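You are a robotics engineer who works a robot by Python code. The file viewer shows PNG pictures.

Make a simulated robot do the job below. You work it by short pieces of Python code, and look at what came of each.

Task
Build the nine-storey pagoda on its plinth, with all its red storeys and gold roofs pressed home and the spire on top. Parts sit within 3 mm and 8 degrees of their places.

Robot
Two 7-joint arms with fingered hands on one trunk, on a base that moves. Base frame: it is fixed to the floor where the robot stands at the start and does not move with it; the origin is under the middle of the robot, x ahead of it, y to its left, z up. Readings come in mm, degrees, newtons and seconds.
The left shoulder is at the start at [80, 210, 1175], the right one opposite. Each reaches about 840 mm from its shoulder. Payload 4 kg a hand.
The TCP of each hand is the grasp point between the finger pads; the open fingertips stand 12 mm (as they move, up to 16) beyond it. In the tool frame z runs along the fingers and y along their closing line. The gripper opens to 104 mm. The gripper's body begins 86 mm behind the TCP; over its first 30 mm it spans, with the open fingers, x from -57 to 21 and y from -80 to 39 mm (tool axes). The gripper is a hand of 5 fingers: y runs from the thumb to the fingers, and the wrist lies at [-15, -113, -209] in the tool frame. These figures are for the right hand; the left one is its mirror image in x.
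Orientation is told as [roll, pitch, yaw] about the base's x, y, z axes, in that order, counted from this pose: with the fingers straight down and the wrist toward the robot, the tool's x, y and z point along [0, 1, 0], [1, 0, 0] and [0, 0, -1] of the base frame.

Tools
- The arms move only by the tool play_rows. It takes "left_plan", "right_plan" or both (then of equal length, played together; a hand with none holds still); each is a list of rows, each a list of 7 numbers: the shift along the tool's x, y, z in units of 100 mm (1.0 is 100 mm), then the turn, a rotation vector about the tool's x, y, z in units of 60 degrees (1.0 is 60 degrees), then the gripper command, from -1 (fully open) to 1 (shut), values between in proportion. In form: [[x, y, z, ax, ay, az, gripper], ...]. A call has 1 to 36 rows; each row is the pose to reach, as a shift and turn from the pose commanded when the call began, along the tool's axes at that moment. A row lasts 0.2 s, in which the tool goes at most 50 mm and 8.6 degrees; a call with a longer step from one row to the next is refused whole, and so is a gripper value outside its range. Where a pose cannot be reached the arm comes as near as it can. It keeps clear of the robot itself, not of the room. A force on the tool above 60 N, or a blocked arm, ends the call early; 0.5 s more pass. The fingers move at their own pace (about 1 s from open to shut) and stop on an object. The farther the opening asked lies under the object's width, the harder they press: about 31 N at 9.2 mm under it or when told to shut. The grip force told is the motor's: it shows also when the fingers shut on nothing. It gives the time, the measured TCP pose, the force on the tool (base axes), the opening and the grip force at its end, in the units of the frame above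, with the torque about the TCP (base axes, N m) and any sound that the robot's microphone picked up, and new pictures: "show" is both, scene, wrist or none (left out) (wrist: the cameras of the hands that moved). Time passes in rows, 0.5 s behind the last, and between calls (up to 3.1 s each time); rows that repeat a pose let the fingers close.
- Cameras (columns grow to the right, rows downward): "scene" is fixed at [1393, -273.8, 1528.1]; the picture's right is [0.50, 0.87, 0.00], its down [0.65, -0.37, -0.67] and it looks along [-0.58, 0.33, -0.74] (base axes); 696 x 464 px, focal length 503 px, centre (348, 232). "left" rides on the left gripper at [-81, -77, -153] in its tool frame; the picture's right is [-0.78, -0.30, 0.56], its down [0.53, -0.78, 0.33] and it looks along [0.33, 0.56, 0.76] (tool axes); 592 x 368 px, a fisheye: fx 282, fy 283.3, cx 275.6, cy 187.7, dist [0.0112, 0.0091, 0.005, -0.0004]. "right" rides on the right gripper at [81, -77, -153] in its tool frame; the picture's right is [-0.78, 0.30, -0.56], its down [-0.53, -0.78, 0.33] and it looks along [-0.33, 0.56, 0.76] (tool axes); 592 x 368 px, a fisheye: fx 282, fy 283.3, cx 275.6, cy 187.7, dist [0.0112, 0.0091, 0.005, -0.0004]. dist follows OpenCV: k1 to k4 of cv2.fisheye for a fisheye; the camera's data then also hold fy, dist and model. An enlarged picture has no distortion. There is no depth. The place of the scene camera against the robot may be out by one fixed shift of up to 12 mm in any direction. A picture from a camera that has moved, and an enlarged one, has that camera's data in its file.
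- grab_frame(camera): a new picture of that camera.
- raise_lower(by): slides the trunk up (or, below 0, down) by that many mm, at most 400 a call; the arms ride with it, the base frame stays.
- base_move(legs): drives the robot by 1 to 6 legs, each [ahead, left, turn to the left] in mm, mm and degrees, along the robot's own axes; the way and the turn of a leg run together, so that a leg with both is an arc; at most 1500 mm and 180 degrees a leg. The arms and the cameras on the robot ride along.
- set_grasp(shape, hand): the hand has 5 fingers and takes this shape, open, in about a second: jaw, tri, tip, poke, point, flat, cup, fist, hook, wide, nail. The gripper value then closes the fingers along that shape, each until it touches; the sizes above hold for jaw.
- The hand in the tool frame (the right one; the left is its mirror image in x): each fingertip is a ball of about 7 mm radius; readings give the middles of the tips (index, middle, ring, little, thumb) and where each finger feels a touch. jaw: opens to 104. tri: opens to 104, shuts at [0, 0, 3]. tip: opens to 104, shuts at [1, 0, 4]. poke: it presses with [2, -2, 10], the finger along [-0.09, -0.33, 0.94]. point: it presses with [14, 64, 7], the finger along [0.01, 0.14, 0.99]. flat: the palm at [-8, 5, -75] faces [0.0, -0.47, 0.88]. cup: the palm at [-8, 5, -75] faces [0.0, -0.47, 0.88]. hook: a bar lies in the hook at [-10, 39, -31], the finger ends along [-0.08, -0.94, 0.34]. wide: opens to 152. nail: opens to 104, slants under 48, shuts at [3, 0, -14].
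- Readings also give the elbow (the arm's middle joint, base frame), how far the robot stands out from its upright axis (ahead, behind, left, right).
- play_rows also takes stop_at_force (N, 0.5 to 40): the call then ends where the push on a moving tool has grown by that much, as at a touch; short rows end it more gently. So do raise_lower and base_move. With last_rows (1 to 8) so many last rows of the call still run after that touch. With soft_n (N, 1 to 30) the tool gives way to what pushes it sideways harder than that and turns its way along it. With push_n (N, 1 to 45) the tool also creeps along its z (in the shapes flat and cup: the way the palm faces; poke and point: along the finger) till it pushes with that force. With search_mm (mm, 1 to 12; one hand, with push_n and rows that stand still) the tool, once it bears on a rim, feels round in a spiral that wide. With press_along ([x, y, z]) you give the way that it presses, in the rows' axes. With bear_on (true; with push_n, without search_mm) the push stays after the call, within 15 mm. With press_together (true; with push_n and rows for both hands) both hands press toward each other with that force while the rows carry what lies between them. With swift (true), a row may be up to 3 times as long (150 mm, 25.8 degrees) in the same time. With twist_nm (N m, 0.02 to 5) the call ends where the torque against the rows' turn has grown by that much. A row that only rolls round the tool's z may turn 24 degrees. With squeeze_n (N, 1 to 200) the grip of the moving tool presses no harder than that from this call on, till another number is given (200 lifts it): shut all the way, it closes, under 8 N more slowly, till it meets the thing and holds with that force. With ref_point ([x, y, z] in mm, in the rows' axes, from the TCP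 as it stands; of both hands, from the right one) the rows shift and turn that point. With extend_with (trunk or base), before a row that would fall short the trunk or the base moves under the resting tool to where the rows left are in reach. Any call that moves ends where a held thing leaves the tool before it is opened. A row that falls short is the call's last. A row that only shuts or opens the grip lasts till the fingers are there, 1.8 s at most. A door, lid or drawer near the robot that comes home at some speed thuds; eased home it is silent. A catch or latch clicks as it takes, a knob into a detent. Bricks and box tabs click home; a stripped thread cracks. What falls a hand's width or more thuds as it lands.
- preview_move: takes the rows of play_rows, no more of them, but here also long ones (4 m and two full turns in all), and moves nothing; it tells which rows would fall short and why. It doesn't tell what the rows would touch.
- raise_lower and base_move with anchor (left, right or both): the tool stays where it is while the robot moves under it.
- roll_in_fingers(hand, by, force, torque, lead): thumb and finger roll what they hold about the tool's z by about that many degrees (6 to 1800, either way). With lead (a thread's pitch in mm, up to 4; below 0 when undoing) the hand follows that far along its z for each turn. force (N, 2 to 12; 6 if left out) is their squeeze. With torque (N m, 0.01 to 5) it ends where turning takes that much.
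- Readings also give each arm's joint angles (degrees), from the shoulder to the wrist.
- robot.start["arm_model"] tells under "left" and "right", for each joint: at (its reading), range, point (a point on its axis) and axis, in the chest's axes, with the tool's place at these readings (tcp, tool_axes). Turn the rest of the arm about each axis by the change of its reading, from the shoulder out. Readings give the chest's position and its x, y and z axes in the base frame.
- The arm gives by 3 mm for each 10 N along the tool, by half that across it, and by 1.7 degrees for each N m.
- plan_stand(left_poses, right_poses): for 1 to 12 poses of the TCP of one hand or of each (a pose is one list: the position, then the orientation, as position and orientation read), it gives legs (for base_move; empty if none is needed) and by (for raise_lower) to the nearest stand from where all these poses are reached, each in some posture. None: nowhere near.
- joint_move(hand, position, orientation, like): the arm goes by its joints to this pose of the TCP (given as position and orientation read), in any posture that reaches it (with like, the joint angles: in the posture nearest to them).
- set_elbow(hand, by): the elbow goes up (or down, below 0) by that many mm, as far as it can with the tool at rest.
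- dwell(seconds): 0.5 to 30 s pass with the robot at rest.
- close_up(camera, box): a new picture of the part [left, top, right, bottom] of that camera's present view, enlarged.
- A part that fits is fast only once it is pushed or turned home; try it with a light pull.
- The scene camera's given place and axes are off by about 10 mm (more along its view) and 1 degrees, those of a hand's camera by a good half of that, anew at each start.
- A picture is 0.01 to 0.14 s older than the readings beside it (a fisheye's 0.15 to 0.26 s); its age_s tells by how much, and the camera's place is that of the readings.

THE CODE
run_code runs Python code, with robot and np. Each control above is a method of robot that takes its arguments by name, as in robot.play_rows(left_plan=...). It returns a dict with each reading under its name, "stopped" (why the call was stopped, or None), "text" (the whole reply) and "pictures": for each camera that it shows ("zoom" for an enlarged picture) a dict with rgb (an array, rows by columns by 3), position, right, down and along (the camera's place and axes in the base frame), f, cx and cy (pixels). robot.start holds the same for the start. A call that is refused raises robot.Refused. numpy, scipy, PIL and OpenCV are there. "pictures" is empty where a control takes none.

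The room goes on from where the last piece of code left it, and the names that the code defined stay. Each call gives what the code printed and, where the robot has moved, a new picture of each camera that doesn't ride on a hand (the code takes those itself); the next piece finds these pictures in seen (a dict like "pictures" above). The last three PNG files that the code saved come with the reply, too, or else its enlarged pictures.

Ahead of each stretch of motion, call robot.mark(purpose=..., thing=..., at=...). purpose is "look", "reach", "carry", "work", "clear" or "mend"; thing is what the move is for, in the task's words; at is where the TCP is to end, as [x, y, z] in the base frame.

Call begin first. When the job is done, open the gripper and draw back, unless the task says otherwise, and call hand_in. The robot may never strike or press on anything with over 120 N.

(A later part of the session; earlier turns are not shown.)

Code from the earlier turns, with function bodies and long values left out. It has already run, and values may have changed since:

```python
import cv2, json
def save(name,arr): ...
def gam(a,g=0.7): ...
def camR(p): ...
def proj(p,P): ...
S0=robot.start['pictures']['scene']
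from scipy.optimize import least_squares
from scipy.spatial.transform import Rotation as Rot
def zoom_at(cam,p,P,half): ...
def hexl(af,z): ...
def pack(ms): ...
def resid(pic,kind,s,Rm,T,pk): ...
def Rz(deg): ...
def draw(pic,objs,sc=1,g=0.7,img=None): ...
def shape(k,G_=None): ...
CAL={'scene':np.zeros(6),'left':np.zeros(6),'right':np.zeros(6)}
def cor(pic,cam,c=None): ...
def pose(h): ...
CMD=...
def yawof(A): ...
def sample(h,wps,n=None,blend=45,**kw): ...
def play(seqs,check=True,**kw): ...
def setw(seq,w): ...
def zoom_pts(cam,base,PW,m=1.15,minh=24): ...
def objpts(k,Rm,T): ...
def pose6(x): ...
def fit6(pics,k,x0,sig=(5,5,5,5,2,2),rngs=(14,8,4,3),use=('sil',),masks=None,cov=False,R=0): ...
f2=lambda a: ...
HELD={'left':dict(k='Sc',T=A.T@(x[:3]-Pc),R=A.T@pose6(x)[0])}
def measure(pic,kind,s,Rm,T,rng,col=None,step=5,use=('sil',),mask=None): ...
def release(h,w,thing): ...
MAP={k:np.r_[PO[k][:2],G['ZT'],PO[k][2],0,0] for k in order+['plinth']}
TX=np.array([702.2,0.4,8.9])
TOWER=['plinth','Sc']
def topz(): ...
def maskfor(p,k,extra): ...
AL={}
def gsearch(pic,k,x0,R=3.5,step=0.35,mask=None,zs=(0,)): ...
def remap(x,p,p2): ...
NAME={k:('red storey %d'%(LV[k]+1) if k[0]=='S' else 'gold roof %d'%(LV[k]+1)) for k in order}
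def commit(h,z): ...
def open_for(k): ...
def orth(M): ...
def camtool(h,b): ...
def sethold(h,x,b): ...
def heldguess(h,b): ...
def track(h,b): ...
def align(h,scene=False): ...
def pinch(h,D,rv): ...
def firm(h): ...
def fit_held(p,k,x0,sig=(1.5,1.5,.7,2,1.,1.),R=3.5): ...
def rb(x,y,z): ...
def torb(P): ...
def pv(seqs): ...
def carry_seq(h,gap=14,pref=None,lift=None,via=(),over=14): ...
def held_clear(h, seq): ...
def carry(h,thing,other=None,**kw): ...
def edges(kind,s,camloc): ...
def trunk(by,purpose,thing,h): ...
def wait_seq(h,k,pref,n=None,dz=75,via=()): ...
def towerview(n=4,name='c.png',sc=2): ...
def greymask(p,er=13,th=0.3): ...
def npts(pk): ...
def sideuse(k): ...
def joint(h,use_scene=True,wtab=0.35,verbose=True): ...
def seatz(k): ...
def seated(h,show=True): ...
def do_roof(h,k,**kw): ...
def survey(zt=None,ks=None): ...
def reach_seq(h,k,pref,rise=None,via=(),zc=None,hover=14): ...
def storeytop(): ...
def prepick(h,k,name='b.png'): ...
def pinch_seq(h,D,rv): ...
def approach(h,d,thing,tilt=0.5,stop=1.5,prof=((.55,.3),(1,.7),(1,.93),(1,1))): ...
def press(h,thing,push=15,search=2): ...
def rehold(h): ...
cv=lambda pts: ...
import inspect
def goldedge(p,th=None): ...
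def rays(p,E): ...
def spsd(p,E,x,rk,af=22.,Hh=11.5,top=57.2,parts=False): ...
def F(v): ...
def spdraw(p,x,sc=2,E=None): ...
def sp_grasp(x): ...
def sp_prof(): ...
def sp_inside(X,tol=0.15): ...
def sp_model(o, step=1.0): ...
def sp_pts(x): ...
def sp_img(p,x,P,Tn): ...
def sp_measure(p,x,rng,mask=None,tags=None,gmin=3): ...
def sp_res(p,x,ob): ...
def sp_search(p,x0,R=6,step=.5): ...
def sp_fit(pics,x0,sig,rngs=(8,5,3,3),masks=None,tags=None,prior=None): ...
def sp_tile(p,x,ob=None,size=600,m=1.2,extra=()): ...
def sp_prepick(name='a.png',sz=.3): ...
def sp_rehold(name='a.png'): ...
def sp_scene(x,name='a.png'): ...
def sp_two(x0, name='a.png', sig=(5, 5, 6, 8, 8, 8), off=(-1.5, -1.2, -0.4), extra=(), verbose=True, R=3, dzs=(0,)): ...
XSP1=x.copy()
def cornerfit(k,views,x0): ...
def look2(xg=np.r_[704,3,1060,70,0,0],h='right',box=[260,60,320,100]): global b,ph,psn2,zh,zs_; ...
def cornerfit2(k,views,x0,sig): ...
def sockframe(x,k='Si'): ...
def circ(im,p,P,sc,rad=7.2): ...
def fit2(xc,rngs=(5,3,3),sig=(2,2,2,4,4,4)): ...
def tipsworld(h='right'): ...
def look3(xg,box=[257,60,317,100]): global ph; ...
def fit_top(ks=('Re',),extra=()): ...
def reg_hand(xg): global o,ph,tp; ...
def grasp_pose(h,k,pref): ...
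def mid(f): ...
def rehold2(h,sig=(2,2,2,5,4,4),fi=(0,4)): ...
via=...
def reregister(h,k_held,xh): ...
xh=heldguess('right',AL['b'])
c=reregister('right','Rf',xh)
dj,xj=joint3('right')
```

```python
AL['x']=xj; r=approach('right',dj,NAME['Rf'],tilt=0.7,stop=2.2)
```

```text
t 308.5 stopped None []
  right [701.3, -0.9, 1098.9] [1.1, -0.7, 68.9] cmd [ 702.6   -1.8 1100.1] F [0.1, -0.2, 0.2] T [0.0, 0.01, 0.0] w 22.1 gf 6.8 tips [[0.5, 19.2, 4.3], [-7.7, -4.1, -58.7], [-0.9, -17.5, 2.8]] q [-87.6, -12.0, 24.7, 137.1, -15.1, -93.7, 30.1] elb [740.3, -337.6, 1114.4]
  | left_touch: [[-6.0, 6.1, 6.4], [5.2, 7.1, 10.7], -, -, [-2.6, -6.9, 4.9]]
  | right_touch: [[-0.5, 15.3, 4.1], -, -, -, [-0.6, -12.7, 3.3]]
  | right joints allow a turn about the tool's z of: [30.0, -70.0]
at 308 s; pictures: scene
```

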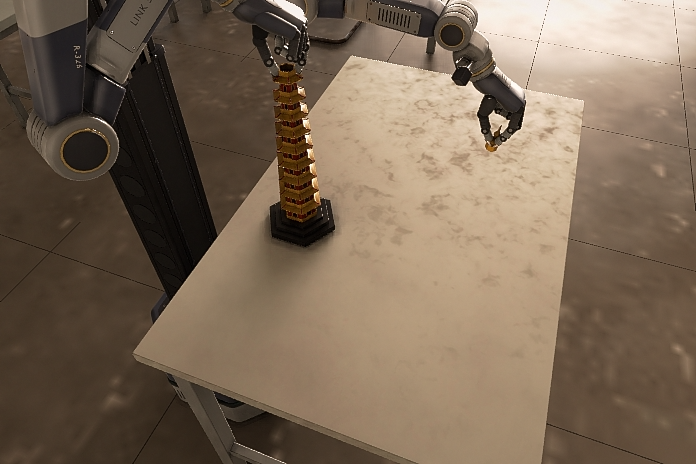

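```python
def align2(h):
    k=HELD[h]['k']; b=robot.grab_frame(camera=h)['pictures'][h]; x0=heldguess(h,b)
    z=zoom_pts(h,b,np.vstack([objpts(k,*pose6(x0))]+[objpts(t,*pose6(MAP[t])) for t in TOWER[-2:]]),m=1.12); p=cor(z,h)
    x,pks,st=fit_held(p,k,x0,R=2); print('held',f2(x),st,'slip',f2(x-x0)); sethold(h,x,b); AL.update(b=b,z=z,h=h,obs=[])
    c=reregister(h,k,x); x2=remap(x,p,cor(z,h,CAL[h]+c)); print('hand only',f2(np.r_[TX[:2]-x2[:2],x2[2]-topz()]))
    AL.update(c=c,x=x2,zs=zoom_pts('scene',S0,np.vstack([objpts(k,*pose6(x2)),objpts(TOWER[-1],*pose6(MAP[TOWER[-1]]))])))
    return joint3(h)
dj,xj=align2('right')
```

```text
held [702.17, 1.3, 1073.46, 9.96, -0.62, 0.04] {'n': [158], 'med': [0.09], 'sd': [0.24, 0.22, 0.54, 0.26, 0.45, 0.4], 'search': ([0.1, 0.1, 0.0], np.float64(1.38))} slip [0.01, 0.02, -0.02, -0.03, -0.1, -0.02]
Re ([-0.4, 0.4, 0.0], np.float64(1.35))
c [0.77, 0.19, -0.61, 0.02, -0.03, 0.02] sd [0.41, 0.41, 0.52] 353 0.31
hand only [0.03, -0.34, -0.55]
 scene search ([-0.9, -0.3, 0.0], np.float64(1.07))
joint True dx,dy,gap,dyaw [0.37, -0.23, -0.08, -0.34] tilt [0.06, 1.09] sd [0.16, 0.13, 0.16, 0.36] c [1.18, 0.07, -1.35, 0.03, 0.01, -0.04] sh [0.74, 1.9] {'held': (159, 0.39), 'hRd': (81, 2.08), 'hRi': (96, 1.01), 'hRb': (105, 0.8), 'hRe': (131, 0.36), 'Sheld': (107, 0.64), 'SRb': (28, 0.22), 'SRe': (94, 0.6)}
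at 308 s; pictures: b.png, a.png
```

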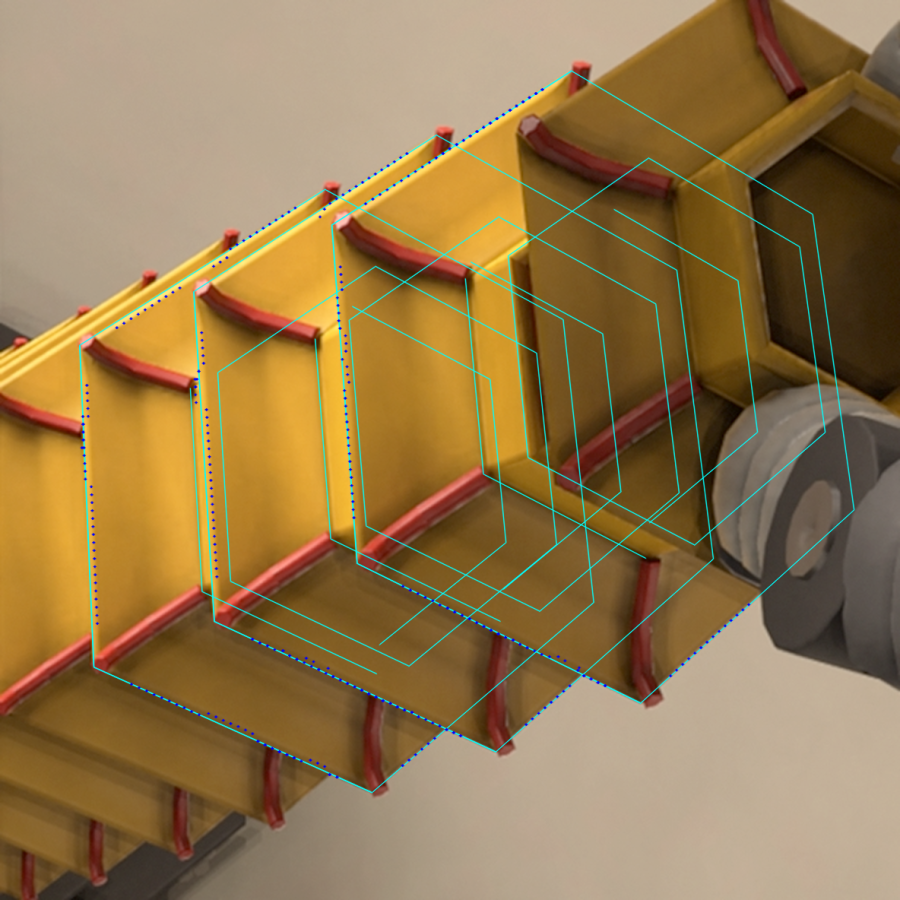

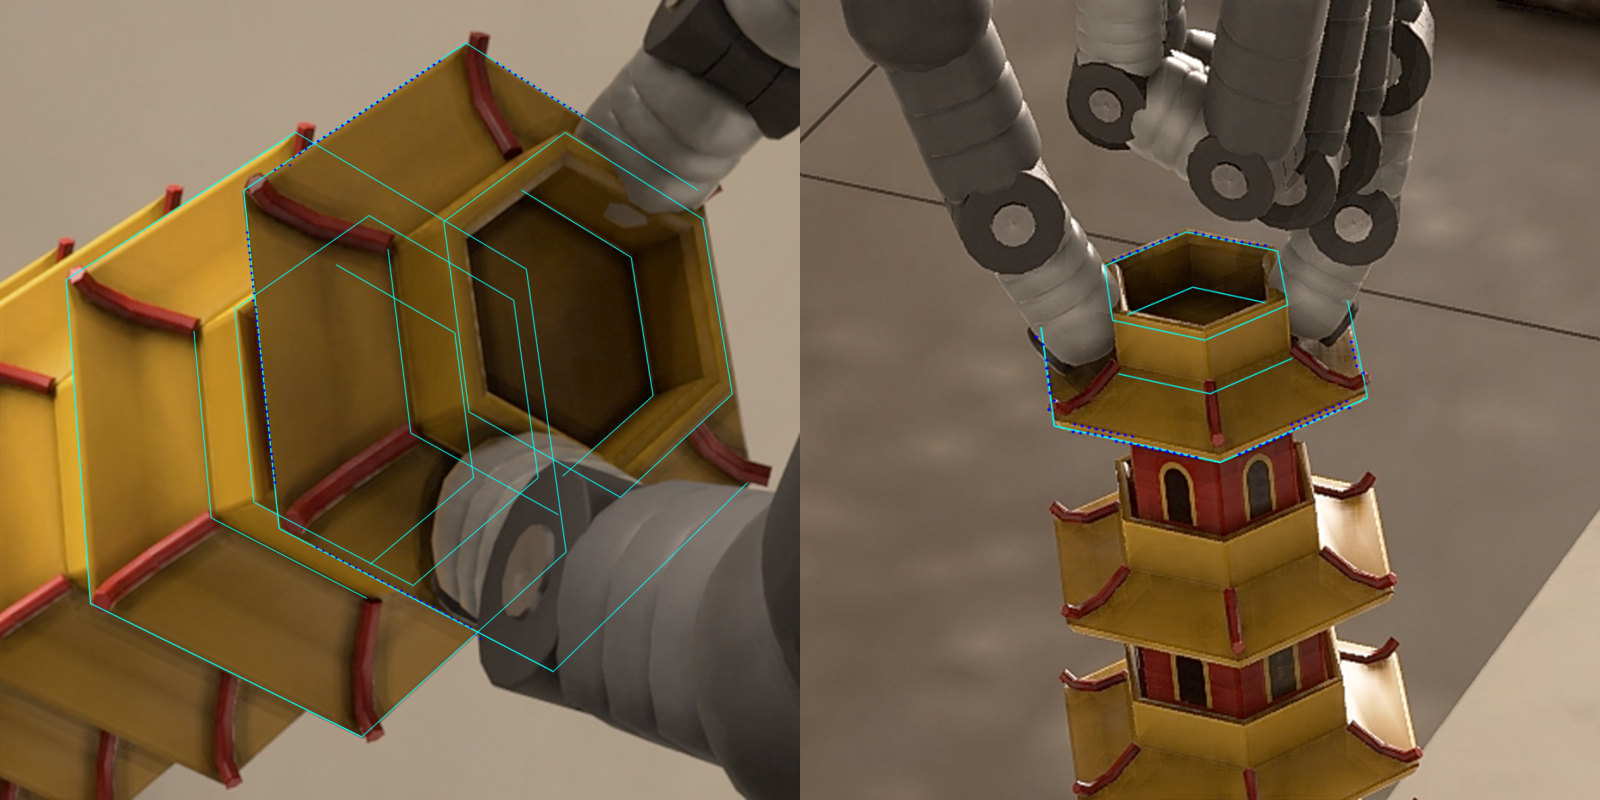

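```python
r=press('right',NAME['Rf'],push=13,search=1.5)
```

```text
t 310.3 stopped stopped in row 1 (right hand): it sank and bears again, or is held from two sides; the commanded pose is now the measured one [('heard', 'snap')]
  right [699.8, 0.1, 1094.4] [1.4, -1.2, 69.2] cmd [ 702.6   -1.8 1100.1] F [0.2, -0.2, 3.4] T [0.01, -0.02, 0.03] w 22.4 gf 7.0 tips [[-0.3, 18.0, 3.1], [-7.7, -4.1, -58.7], [-0.1, -19.3, 2.8]] q [-87.4, -13.2, 23.8, 136.7, -15.3, -91.9, 31.5] elb [744.3, -344.8, 1118.6]
  | left_mean force: [0.07, -0.13, -0.1]
  | left_touch: [[-6.7, 6.8, 5.7], [4.9, 6.5, 11.1], -, -, [-1.9, -6.7, 6.2]]
  | right_mean force: [-0.1, 0.27, 7.53]
  | right_touch: [[0.4, 15.6, 4.2], -, -, -, [-0.4, -13.3, 3.1]]
  | right joints allow a turn about the tool's z of: [40.0, -70.0]
  | the right tool went since the first touch: [-1.5, 1.0, 0.0]
  | heard: snap
  | stopped in row 1 (right hand): it sank and bears again, or is held from two sides; the commanded pose is now the measured one
sank 4.5
at 310 s; pictures: scene
```

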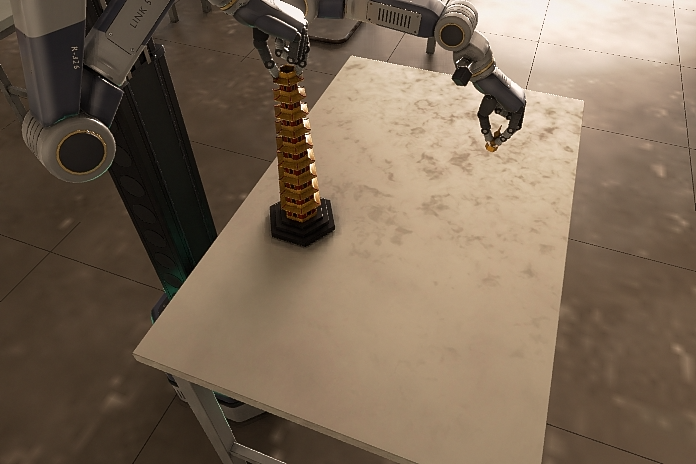

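```python
HELD['right']['T']=HELD['right']['T'].copy(); dj,xj=align2('right'); print(f2(xj),seatz('Rf'))
tp=fit_top(('Rb','Re'),[('Rf',xj)])
xg=np.r_[tp['Re'][:2],seatz('Rf'),TX[2],0,0]; ps=cor(zoom_pts('scene',S0,objpts('Rf',*pose6(xg))),'scene'); xf,pks,st=fit6([ps],'Rf',xg,sig=(.2,.2,3,2,.5,.5),rngs=(5,4,3),use=('sil','any'),masks=[greymask(ps,7)]); print('scene',f2(xf),st)
```

```text
held [699.22, 4.29, 1070.04, 10.47, 0.86, 0.36] {'n': [139], 'med': [0.27], 'sd': [0.28, 0.24, 0.57, 0.34, 0.49, 0.49], 'search': ([-0.25, -0.25, 0.0], np.float64(1.37))} slip [-0.55, -0.54, 0.39, 0.44, 0.73, 0.23]
Re ([-3.2, 4.0, 0.0], np.float64(1.29))
c [3.33, 3.73, -0.7, 0.05, 0.12, -0.03] sd [0.5, 0.46, 0.69] 332 0.88
hand only [0.61, 0.06, -4.1]
 scene search ([-2.7, 2.4, 0.0], np.float64(1.07))
joint True dx,dy,gap,dyaw [0.73, 0.22, -3.71, -0.74] tilt [0.43, 0.91] sd [0.17, 0.15, 0.16, 0.41] c [4.03, 3.6, -0.51, 0.09, 0.28, -0.04] sh [2.17, -1.69] {'held': (139, 0.34), 'hRd': (72, 1.66), 'hRi': (83, 1.79), 'hRb': (109, 2.41), 'hRe': (105, 0.78), 'Sheld': (94, 0.54), 'SRb': (25, 1.91), 'SRe': (85, 0.16)}
[701.97, 0.23, 1071.17, 10.43, 0.43, 0.91] 1070.8733990286614
Rb [-0.22, 0.85, -0.0, -0.07, 0.0, 0.0] [75] [0.19]
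Re [-0.45, 0.99, -0.0, 0.2, 0.0, 0.0] [74] [0.22]
scene [702.25, 1.43, 1071.32, 10.37, 0.33, 0.4] {'n': [84], 'med': [0.5], 'sd': [0.19, 0.15, 0.22, 1.03, 0.37, 0.38]}
at 310 s; pictures: b.png, a.png
```

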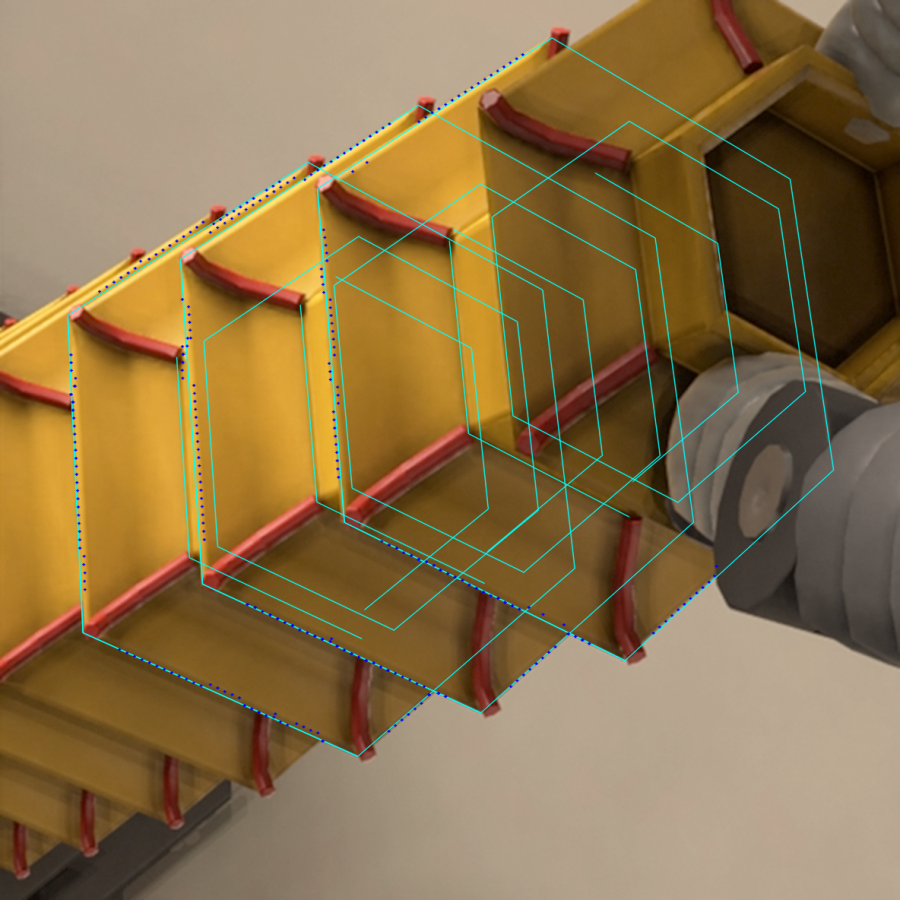

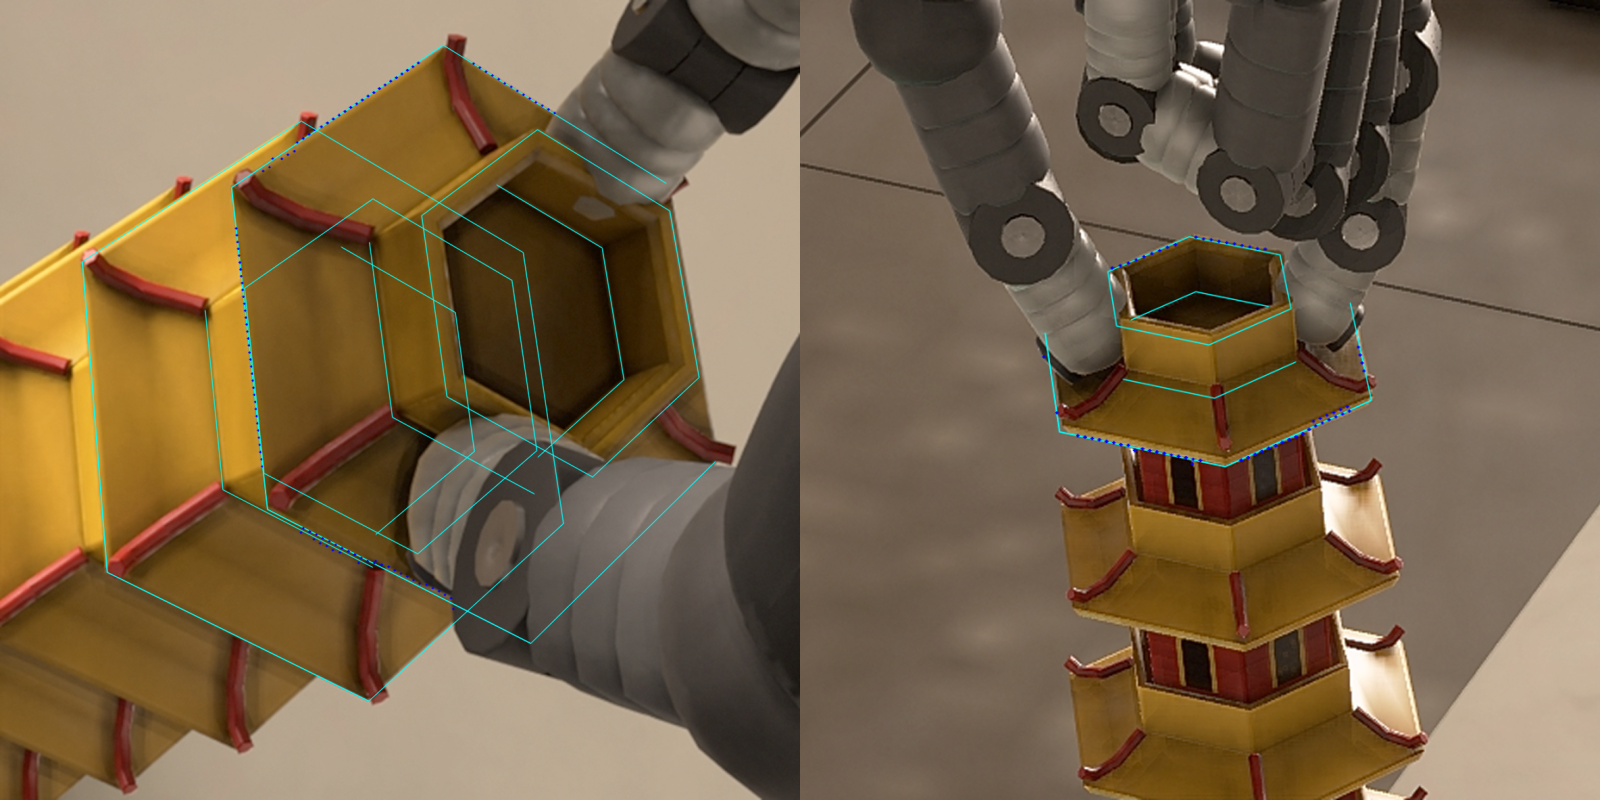

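```python
h='right'; b=AL['b']; Pc,Ac=camtool(h,b); CMD[h][0]=(pose(h)[0]+Pc+cor(AL['z'],h,CAL[h]+AL['c'])['position']-cor(AL['z'],h)['position'])/2; CMD[h][1]=orth(Ac+pose(h)[1]); print(CMD[h][0])
commit(h,seatz('Rf')); print(MAP['Rf'],topz())
release(h,46,NAME['Rf'])
```

```text
[ 701.2   -0.9 1095.5]
[ 702.7    0.5 1070.9    9.7    0.     0. ] 1090.9527092098117
t 312.0 stopped None []
  right [699.8, 0.1, 1094.1] [1.4, -1.2, 69.1] cmd [ 701.2   -0.9 1095.5] F [-0.2, -0.2, 0.6] T [0.02, 0.0, -0.03] w 45.4 gf 0.0 tips [[0.1, 29.7, 4.1], [-8.1, -4.1, -48.0], [0.3, -32.3, 3.7]] q [-87.4, -13.5, 23.8, 136.6, -15.2, -91.6, 31.6] elb [744.4, -347.8, 1117.1]
  | left_mean force: [0.1, 0.02, -0.09]
  | left_touch: [[-5.7, 6.3, 6.7], [3.8, 7.0, 12.1], -, -, [-1.6, -6.7, 4.9]]
  | right_mean force: [0.0, 0.17, 0.96]
  | right joints allow a turn about the tool's z of: [40.0, -70.0]
at 312 s; pictures: scene
```

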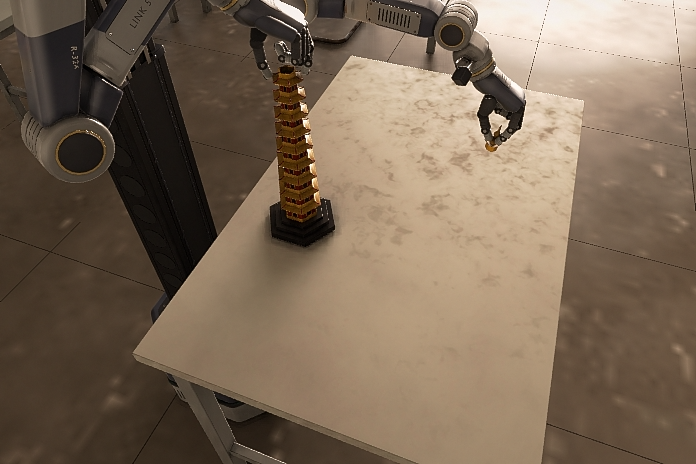

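```python
b_,p,pz,ms,xa,xb=sp_two(XSP1)
save('b.png',np.hstack([sp_tile(p,xa,None,600,m=1.6),sp_tile(pz,xb,None,600,m=1.6)]))
Pc,A=camtool('left',b_); print(Pc,pose('left')[0],CMD['left'][0]); print('T by hand',A.T@(xa[:3]+[-1.5,-1.2,-.4]-Pc))
```

```text
hand [842.42, 376.53, 876.1, 63.58, -7.46, 4.11] {'n': [143], 'med': [0.49], 'sd': [0.1, 0.35, 0.73, 1.34, 0.54, 0.15]}
scene [840.78, 378.25, 871.1, 65.01, -9.57, 3.61] {'n': [160], 'med': [0.39], 'sd': [0.2, 0.25, 0.1, 2.04, 0.67, 0.47]}
[840.5 379.1 903.2] [839.3 379.4 904.5] [839.6 379.3 903.3]
T by hand [-2.8 -2.3 27.5]
at 312 s; pictures: b.png
```

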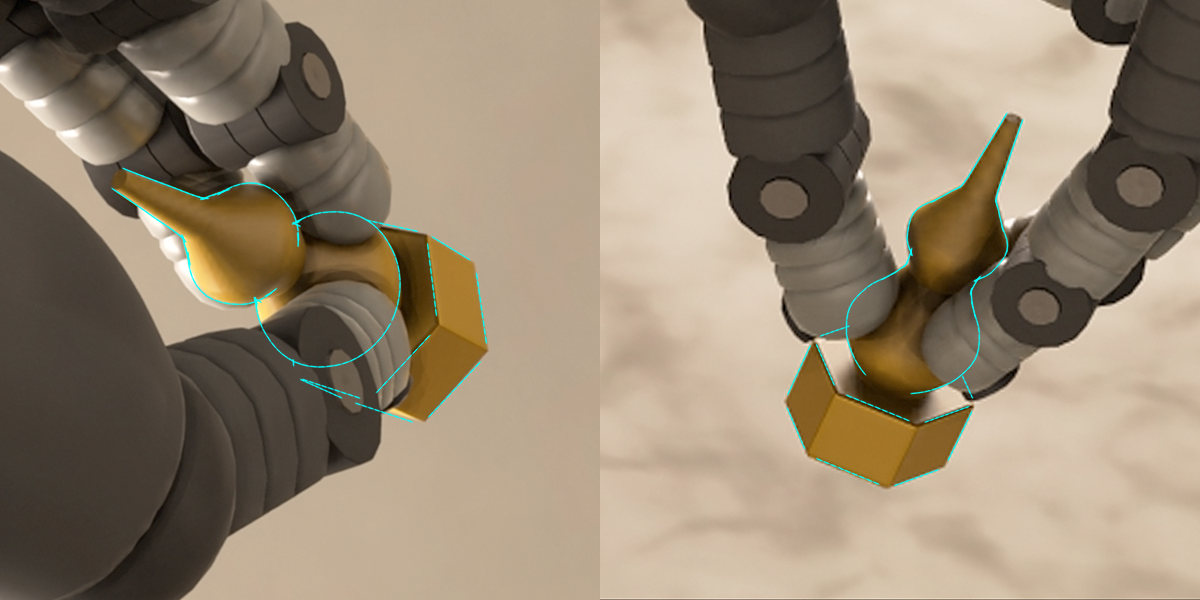

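```python
h='left'; xsp=np.r_[0,0,0,64.2,-8.2,3.9]; Rm,_=pose6(xsp); HELD[h].update(R=A.T@Rm,T=np.array([-2.2,-1.7,29.0]))
CMD[h][1]=orth(A+pose(h)[1]+CMD[h][1]); CMD[h][0]=np.array([840.3,379.6,903.8])
def sp_hover(yaw,gap):
    At=Rz(yaw)@HELD['left']['R'].T; return np.r_[TX[:2],topz()+gap]-At@HELD['left']['T'],At
def sp_seq(yaw,dz,gap=14,via=((470,190,1060),(340,90,1152))):
    hov,At=sp_hover(yaw,gap); hov=hov-[0,0,dz]; P,A,w=CMD['left']; rv=Rot.from_matrix(At@A.T).as_rotvec(); M=lambda f: Rot.from_rotvec(rv*f).as_matrix()@A
    wps=[(rb(*via[0])-[0,0,dz*.7],M(.5),0),(rb(*via[1])-[0,0,dz],M(.9),0),(hov+[0,0,14],At,0),(hov,At,0)]
    return setw(sample('left',wps,a_dn=8),0),hov,At
for yaw in (TX[2],TX[2]+60):
    for dz in (0,55):
        seq,hov,At=sp_seq(yaw,dz); print(round(yaw),dz,len(seq),round(yawof(At),1),torb(hov+At@np.array([15,-113,-209])).round(0),pv({'left':seq}))
```

```text
10 0 16 -10.2 [ 159.  112. 1325.] left hand would fall short: row 13, 14, 15, 16 (row 13: the arm would meet the robot's body; short by 28.0 mm and 1.0 degrees; another posture of the arm reaches the last pose; with extend_with the robot looks for a place from which the rows are in reach)
10 55 15 -10.2 [ 159.  112. 1270.] every row is in reach
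70 0 16 49.8 [ 105.  -22. 1325.] left hand would fall short: row 14, 15, 16 (row 14: the arm would meet the other arm; short by 12.0 mm and 0.0 degrees; no clear posture reaches the last pose from here; it does with the base 100.0 mm ahead and 0.0 to the left; it does with the tool turned by 
70 55 15 49.8 [ 105.  -22. 1270.] left hand would fall short: row 12, 13, 14, 15 (row 12: the arm would meet the other arm; short by 7.0 mm and 0.0 degrees; the last pose is in reach with the trunk moved by 50.0 mm; with extend_with the robot looks for a place from which the rows are in reach)
at 312 s; pictures: scene
```

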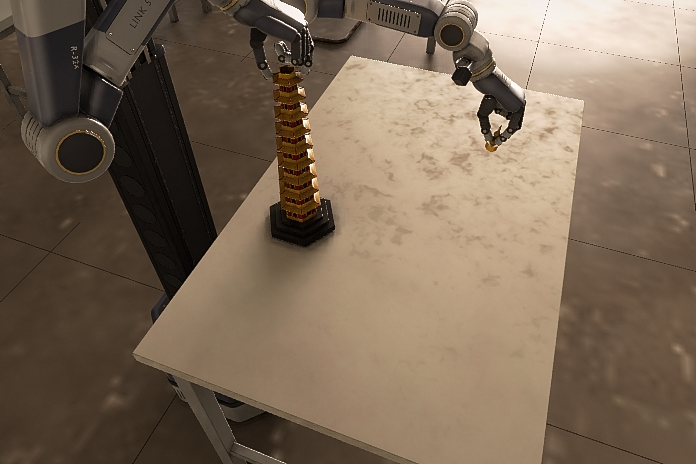

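```python
r=trunk(58,'clear',NAME['Rf'],'right')
seq,hov,At=sp_seq(TX[2],0,via=((470,190,1090),(340,90,1152)))
wr=[(rb(330,-110,1150),60,0),(rb(330,-300,1000),52,0)]
sr=setw(sample('right',wr,a_dn=8),46)
print(len(seq),len(sr),pv({'left':seq,'right':sr}))
print(np.array([np.r_[torb(p),yawof(a)] for p,a,w in seq]).round(0)); print(np.array([np.r_[torb(p),yawof(a)] for p,a,w in sr]).round(0)); print(held_clear('left',seq))
```

```text
t 313.3 stopped None []
  left [839.8, 380.8, 962.1] [-0.5, 0.0, 44.5] cmd [840.3 379.6 961.8] F [-0.4, 0.2, 0.2] T [0.0, -0.03, -0.01] w 7.2 gf 5.6 tips [[-9.0, 8.1, 3.7], [8.6, 8.4, 5.2], [-4.0, -11.4, 2.2]] q [1.4, 23.9, -2.4, 60.8, -3.2, -47.8, 7.6] elb [511.6, 121.6, 1182.2]
  right [700.1, -0.7, 1151.5] [1.2, -1.1, 69.0] cmd [ 701.2   -0.9 1153.5] F [-0.5, -1.0, 0.3] T [-0.03, -0.02, 0.0] w 45.4 gf 0.0 tips [[0.1, 29.7, 4.1], [-8.1, -4.1, -48.0], [0.3, -32.3, 3.7]] q [-88.0, -13.8, 24.4, 136.6, -15.1, -91.5, 31.9] elb [746.9, -343.2, 1177.5]
  | left_touch: [[-6.3, 5.9, 6.5], [4.7, 6.6, 11.1], -, -, [-1.9, -6.8, 4.9]]
chest [507.9, -156.9, 1463.6] [-837.0, 3.0]
15 12 every row is in reach
[[ 584.  202.  973.   42.]
 [ 562.  199.  997.   37.]
 [ 531.  196. 1027.   31.]
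 [ 501.  193. 1058.   24.]
 [ 470.  184. 1086.   18.]
 [ 437.  165. 1106.   12.]
 [ 405.  140. 1121.    6.]
 [ 373.  115. 1136.    1.]
 [ 341.   89. 1148.   -4.]
 [ 310.   61. 1151.   -6.]
 [ 285.   37. 1150.   -8.]
 [ 266.   18. 1148.   -9.]
 [ 252.    5. 1145.  -10.]
 [ 247.    0. 1138.  -10.]
 [ 247.    0. 1134.  -10.]]
[[ 257.  -16. 1153.   68.]
 [ 278.  -42. 1152.   66.]
 [ 305.  -78. 1151.   63.]
 [ 325. -116. 1141.   60.]
 [ 330. -153. 1116.   58.]
 [ 330. -188. 1089.   57.]
 [ 330. -222. 1062.   55.]
 [ 330. -250. 1039.   54.]
 [ 330. -272. 1022.   53.]
 [ 330. -288. 1010.   53.]
 [ 330. -297. 1002.   52.]
 [ 330. -300. 1000.   52.]]
14.0
at 313 s; pictures: scene
```

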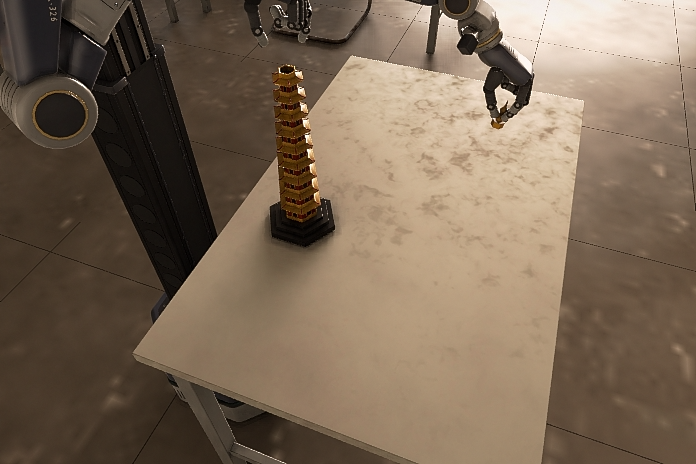

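```python
robot.mark(purpose='carry',thing='spire',at=(hov-[0,0,22]).tolist())
r=play({'left':seq,'right':sr})
```

```text
t 317.4 stopped None []
  left [700.0, 3.0, 1134.6] [2.5, -8.5, -10.2] cmd [ 700.3    1.7 1134. ] F [-0.8, -0.6, 0.1] T [-0.01, 0.0, 0.01] w 6.0 gf 7.9 tips [[-9.0, 8.1, 3.7], [9.0, 8.8, 5.1], [-3.9, -9.9, 2.3]] q [-9.8, -30.2, -27.3, 136.3, -0.4, -64.7, -21.8] elb [287.7, -19.4, 1209.8]
  right [955.1, -178.0, 999.3] [-0.2, -0.2, 52.1] cmd [ 955.  -177.4 1000. ] F [0.7, -0.9, 0.1] T [0.01, 0.0, 0.01] w 45.4 gf 0.1 tips [[0.1, 29.7, 4.1], [-8.1, -4.1, -48.0], [0.3, -32.3, 3.7]] q [-59.6, -51.4, 47.3, 108.2, 37.1, -34.9, -0.3] elb [725.1, -510.8, 1285.4]
  | left_touch: [[-6.2, 5.3, 5.6], [5.7, 6.6, 11.0], -, -, [-1.6, -5.8, 4.7]]
  | left joints allow a turn about the tool's z of: [80.0, -60.0]
  | right joints allow a turn about the tool's z of: [130.0, -20.0]
at 317 s; pictures: scene
```

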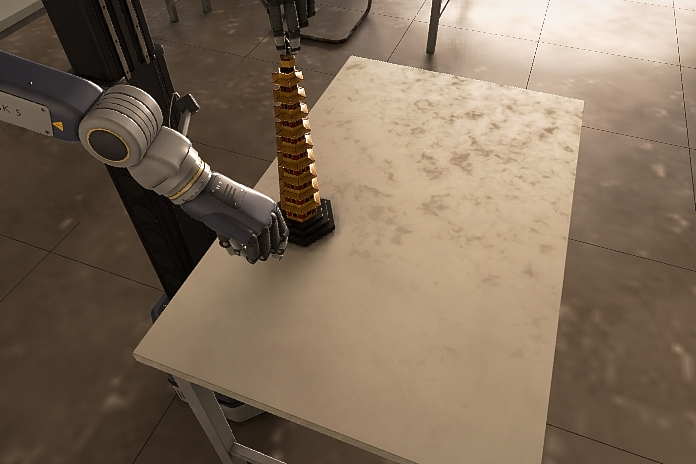

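```python
def sp_occl(p,x,dil=9):
    m=np.zeros(p['rgb'].shape[:2],np.uint8); Rm,T=pose6(x); f,zk=sp_prof(); a=np.linspace(0,2*np.pi,24)
    cv2.fillConvexPoly(m,cv2.convexHull(proj(p,T+np.vstack([hexl(22,0),hexl(22,12)])@Rm.T).astype(np.int32)),1)
    for z_ in np.linspace(zk[0],zk[-1],60): cv2.fillConvexPoly(m,proj(p,T+np.c_[f(z_)*np.cos(a),f(z_)*np.sin(a),np.full(24,z_)]@Rm.T).astype(np.int32),1)
    return cv2.dilate(m,np.ones((dil,dil),np.uint8))
def sp_align(x0=None,tags=None,sigx=(5,5,5,6,4,4)):
    h='left'; b=robot.grab_frame(camera=h)['pictures'][h]; xh=heldguess(h,b); top=TOWER[-1]; tw=[t for t in TOWER if t[0]=='R'][-3:]
    z=zoom_pts(h,b,np.vstack([sp_pts(xh),objpts(top,*pose6(MAP[top]))]),m=1.15); p0=cor(z,h)
    xh,oh,st=sp_fit([p0],sp_search(p0,xh,R=2.5),(2,2,.3,4,3,3),masks=[greymask(p0)],tags=tags); print('held',f2(xh),st)
    zt=zoom_pts(h,b,np.vstack([objpts(t,*pose6(MAP[t])) for t in tw]),m=1.1); pt=cor(zt,h)
    x1,info=gsearch(pt,top,MAP[top],R=6,step=.4); print('tower in hand picture',info); c=np.r_[camR(pt)@(MAP[top][:3]-x1[:3]),0,0,0]
    x=remap(xh,p0,cor(z,h,CAL[h]+c))
    zs=zoom_pts('scene',S0,np.vstack([sp_pts(x),objpts(top,*pose6(MAP[top]))])); ps=cor(zs,'scene'); sh=np.zeros(2)
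    x2,info=gsearch(ps,top,MAP[top],R=3,step=.3); print('tower in scene',info); sh=(proj(ps,x2[:3]+[0,0,12])-proj(ps,MAP[top][:3]+[0,0,12]))[0]
    q=dict(ps,cx=ps['cx']+sh[0],cy=ps['cy']+sh[1]); xs=sp_search(q,x,R=5,step=.4); print('scene search',f2(xs-x))
    for it,rng in enumerate((6,4,3,3)):
        p=cor(z,h,CAL[h]+c); pt=cor(zt,h,CAL[h]+c); q=dict(ps,cx=ps['cx']+sh[0],cy=ps['cy']+sh[1]); xx=xs if it==0 else x
        oh=sp_measure(p,x,rng,greymask(p),tags); os_=sp_measure(q,xx,min(rng,3.5),greymask(q,7),tags)
        tob=[(t,pack(measure(pt,*shape(t),*pose6(MAP[t]),rng,use=('sil','any'),mask=maskfor(pt,t,[])|greymask(pt)|sp_occl(pt,x)))) for t in tw]; tob=[o_ for o_ in tob if npts(o_[1])>8]
        sob=[(t,pack(measure(q,*shape(t),*pose6(MAP[t]),2.5,step=4,use=('sil','any'),mask=maskfor(q,t,[])|greymask(q,7)|sp_occl(q,xx,5)))) for t in tw[-1:]]
        def parts(v):
            x_,c_,sh_=v[:6],v[6:12],v[12:]; p=cor(z,h,CAL[h]+c_); pt=cor(zt,h,CAL[h]+c_); q=dict(ps,cx=ps['cx']+sh_[0],cy=ps['cy']+sh_[1])
            out={'held':sp_res(p,x_,oh),'Sheld':sp_res(q,x_,os_)}
            for t,pk in tob: out['h'+t]=resid(pt,*shape(t),*pose6(MAP[t]),pk)
            for t,pk in sob: out['S'+t]=resid(q,*shape(t),*pose6(MAP[t]),pk)
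            return out
        v=np.r_[x,c,sh]; v0=v.copy() if it==0 else v0; v0[9:12]=0; sg=np.r_[sigx,3,3,3,.15,.15,.15,3,3]
        for j in range(4):
            w=np.concatenate([(.3*(1.5 if n[0]=='S' else .6 if n=='held' else 1 if n=='h'+top else .5))/np.sqrt(1+(r_/(20 if it==0 and j==0 else 1.))**2) for n,r_ in parts(v).items()])
            r=least_squares(lambda v: np.r_[np.concatenate(list(parts(v).values()))*w,(v-v0)/sg],v); v=r.x
        x,c,sh=v[:6],v[6:12],v[12:]
    sd=np.sqrt(np.diag(np.linalg.inv(r.jac.T@r.jac))); d=np.r_[TX[:2]-x[:2],x[2]-topz(),(TX[2]-x[3]+30)%60-30]
    print('dx,dy,gap,dyaw',f2(d),'tilt',f2(x[4:]),'sd',f2(sd[:6]),'c',f2(c),'sh',f2(sh),{n:(len(a),round(float(np.median(np.abs(a))),2)) for n,a in parts(v).items() if len(a)})
    p=cor(z,h,CAL[h]+c); q=dict(ps,cx=ps['cx']+sh[0],cy=ps['cy']+sh[1]); sethold(h,remap(x,p,p0),b); print('T',HELD[h]['T'],*track(h,b))
    save('a.png',np.hstack([sp_tile(p,x,oh,800,m=2.3,extra=[top]),sp_tile(q,x,os_,800,m=1.9,extra=[top])])); AL.update(x=x,b=b,c=c,z=z,p=p,q=q); return d,x
d,x=sp_align()
```

```text
held [701.49, 2.1, 1105.58, 14.74, 3.49, -0.03] {'n': [137], 'med': [0.7], 'sd': [0.22, 0.13, 0.28, 1.54, 0.21, 0.36]}
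tower in hand picture ([0.4, 0.8, 0.0], np.float64(1.25))
tower in scene ([-0.9, 0.6, 0.0], np.float64(1.04))
scene search [5.0, 1.0, 0.0, 0.0, 0.0, 0.0]
dx,dy,gap,dyaw [-1.44, -2.96, 12.2, -5.22] tilt [3.16, 1.32] sd [0.34, 0.19, 0.18, 1.41, 0.25, 0.57] c [-0.14, -0.75, -0.81, 0.01, -0.04, -0.02] sh [1.46, 2.07] {'held': (102, 1.46), 'Sheld': (128, 0.44), 'hRb': (109, 0.46), 'hRe': (111, 1.79), 'hRf': (126, 0.6), 'SRf': (91, 0.69)}
T [ 1.4 -0.3 32.7] Pc-CMD [-0.99, 0.24, 0.59] rot [-0.03, -0.09, 0.12]
at 317 s; pictures: a.png
```

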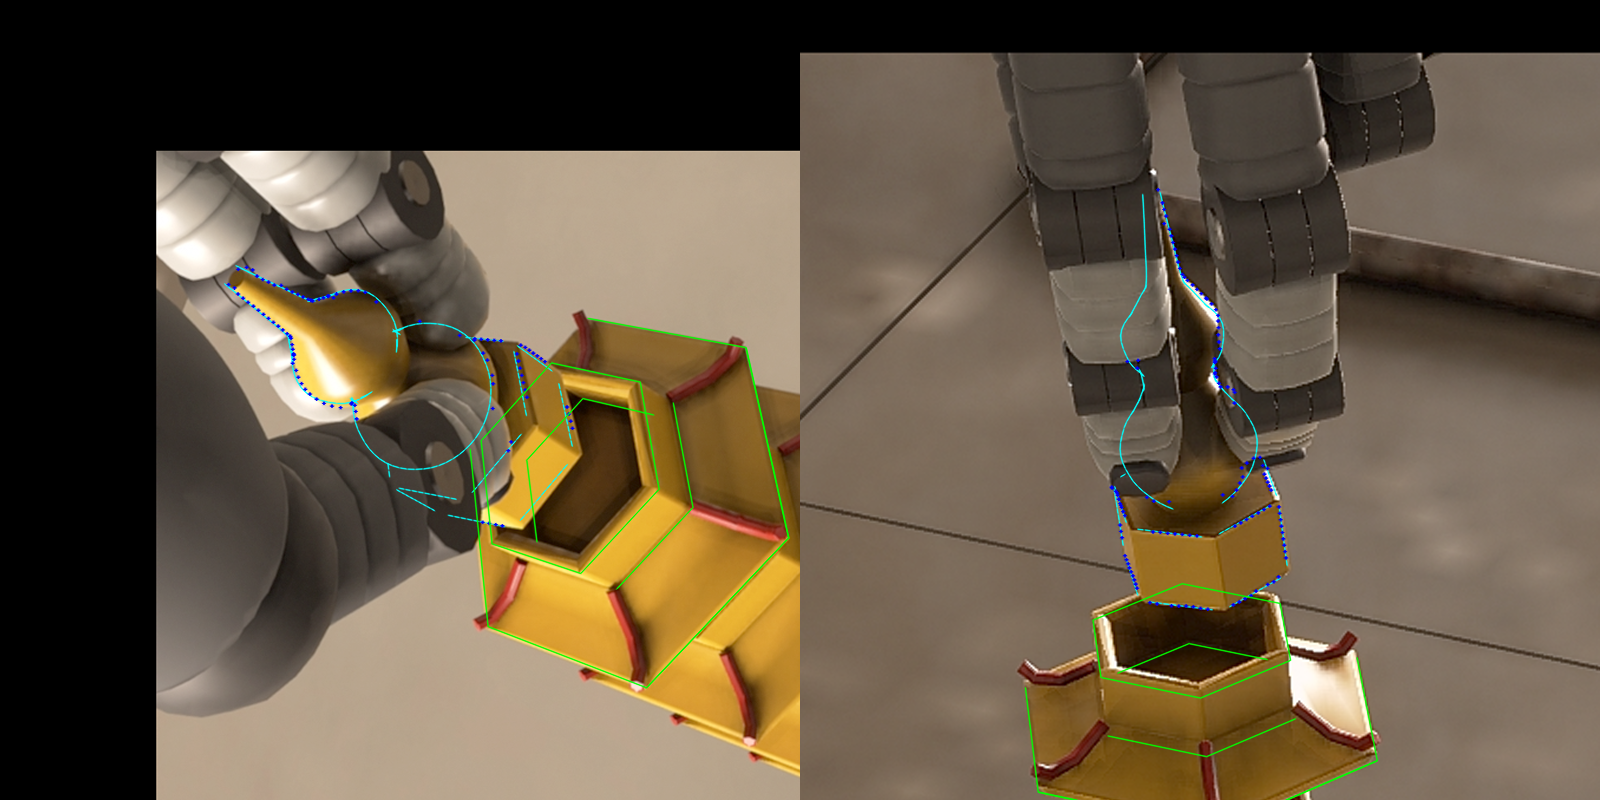

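```python
def sp_look(half=27):
    global zL,zS,bL
    bL=robot.grab_frame(camera='left')['pictures']['left']; x=heldguess('left',bL); cen=(x[:3]+[0,0,5]+np.r_[TX[:2],topz()-3])/2
    zL=zoom_at('left',cor(bL,'left'),cen,half+8); u,v=proj(cor(S0,'scene'),cen)[0]; zS=robot.close_up(camera='scene',box=[float(u-24),float(v-16),float(u+24),float(v+16)])['pictures']['zoom']
    save('a.png',cv2.resize(gam(zL['rgb']),None,fx=2,fy=2,interpolation=cv2.INTER_CUBIC)); save('b.png',cv2.resize(gam(zS['rgb']),None,fx=2,fy=2,interpolation=cv2.INTER_CUBIC))
sp_look()
```

```text
at 317 s; pictures: a.png, b.png
```

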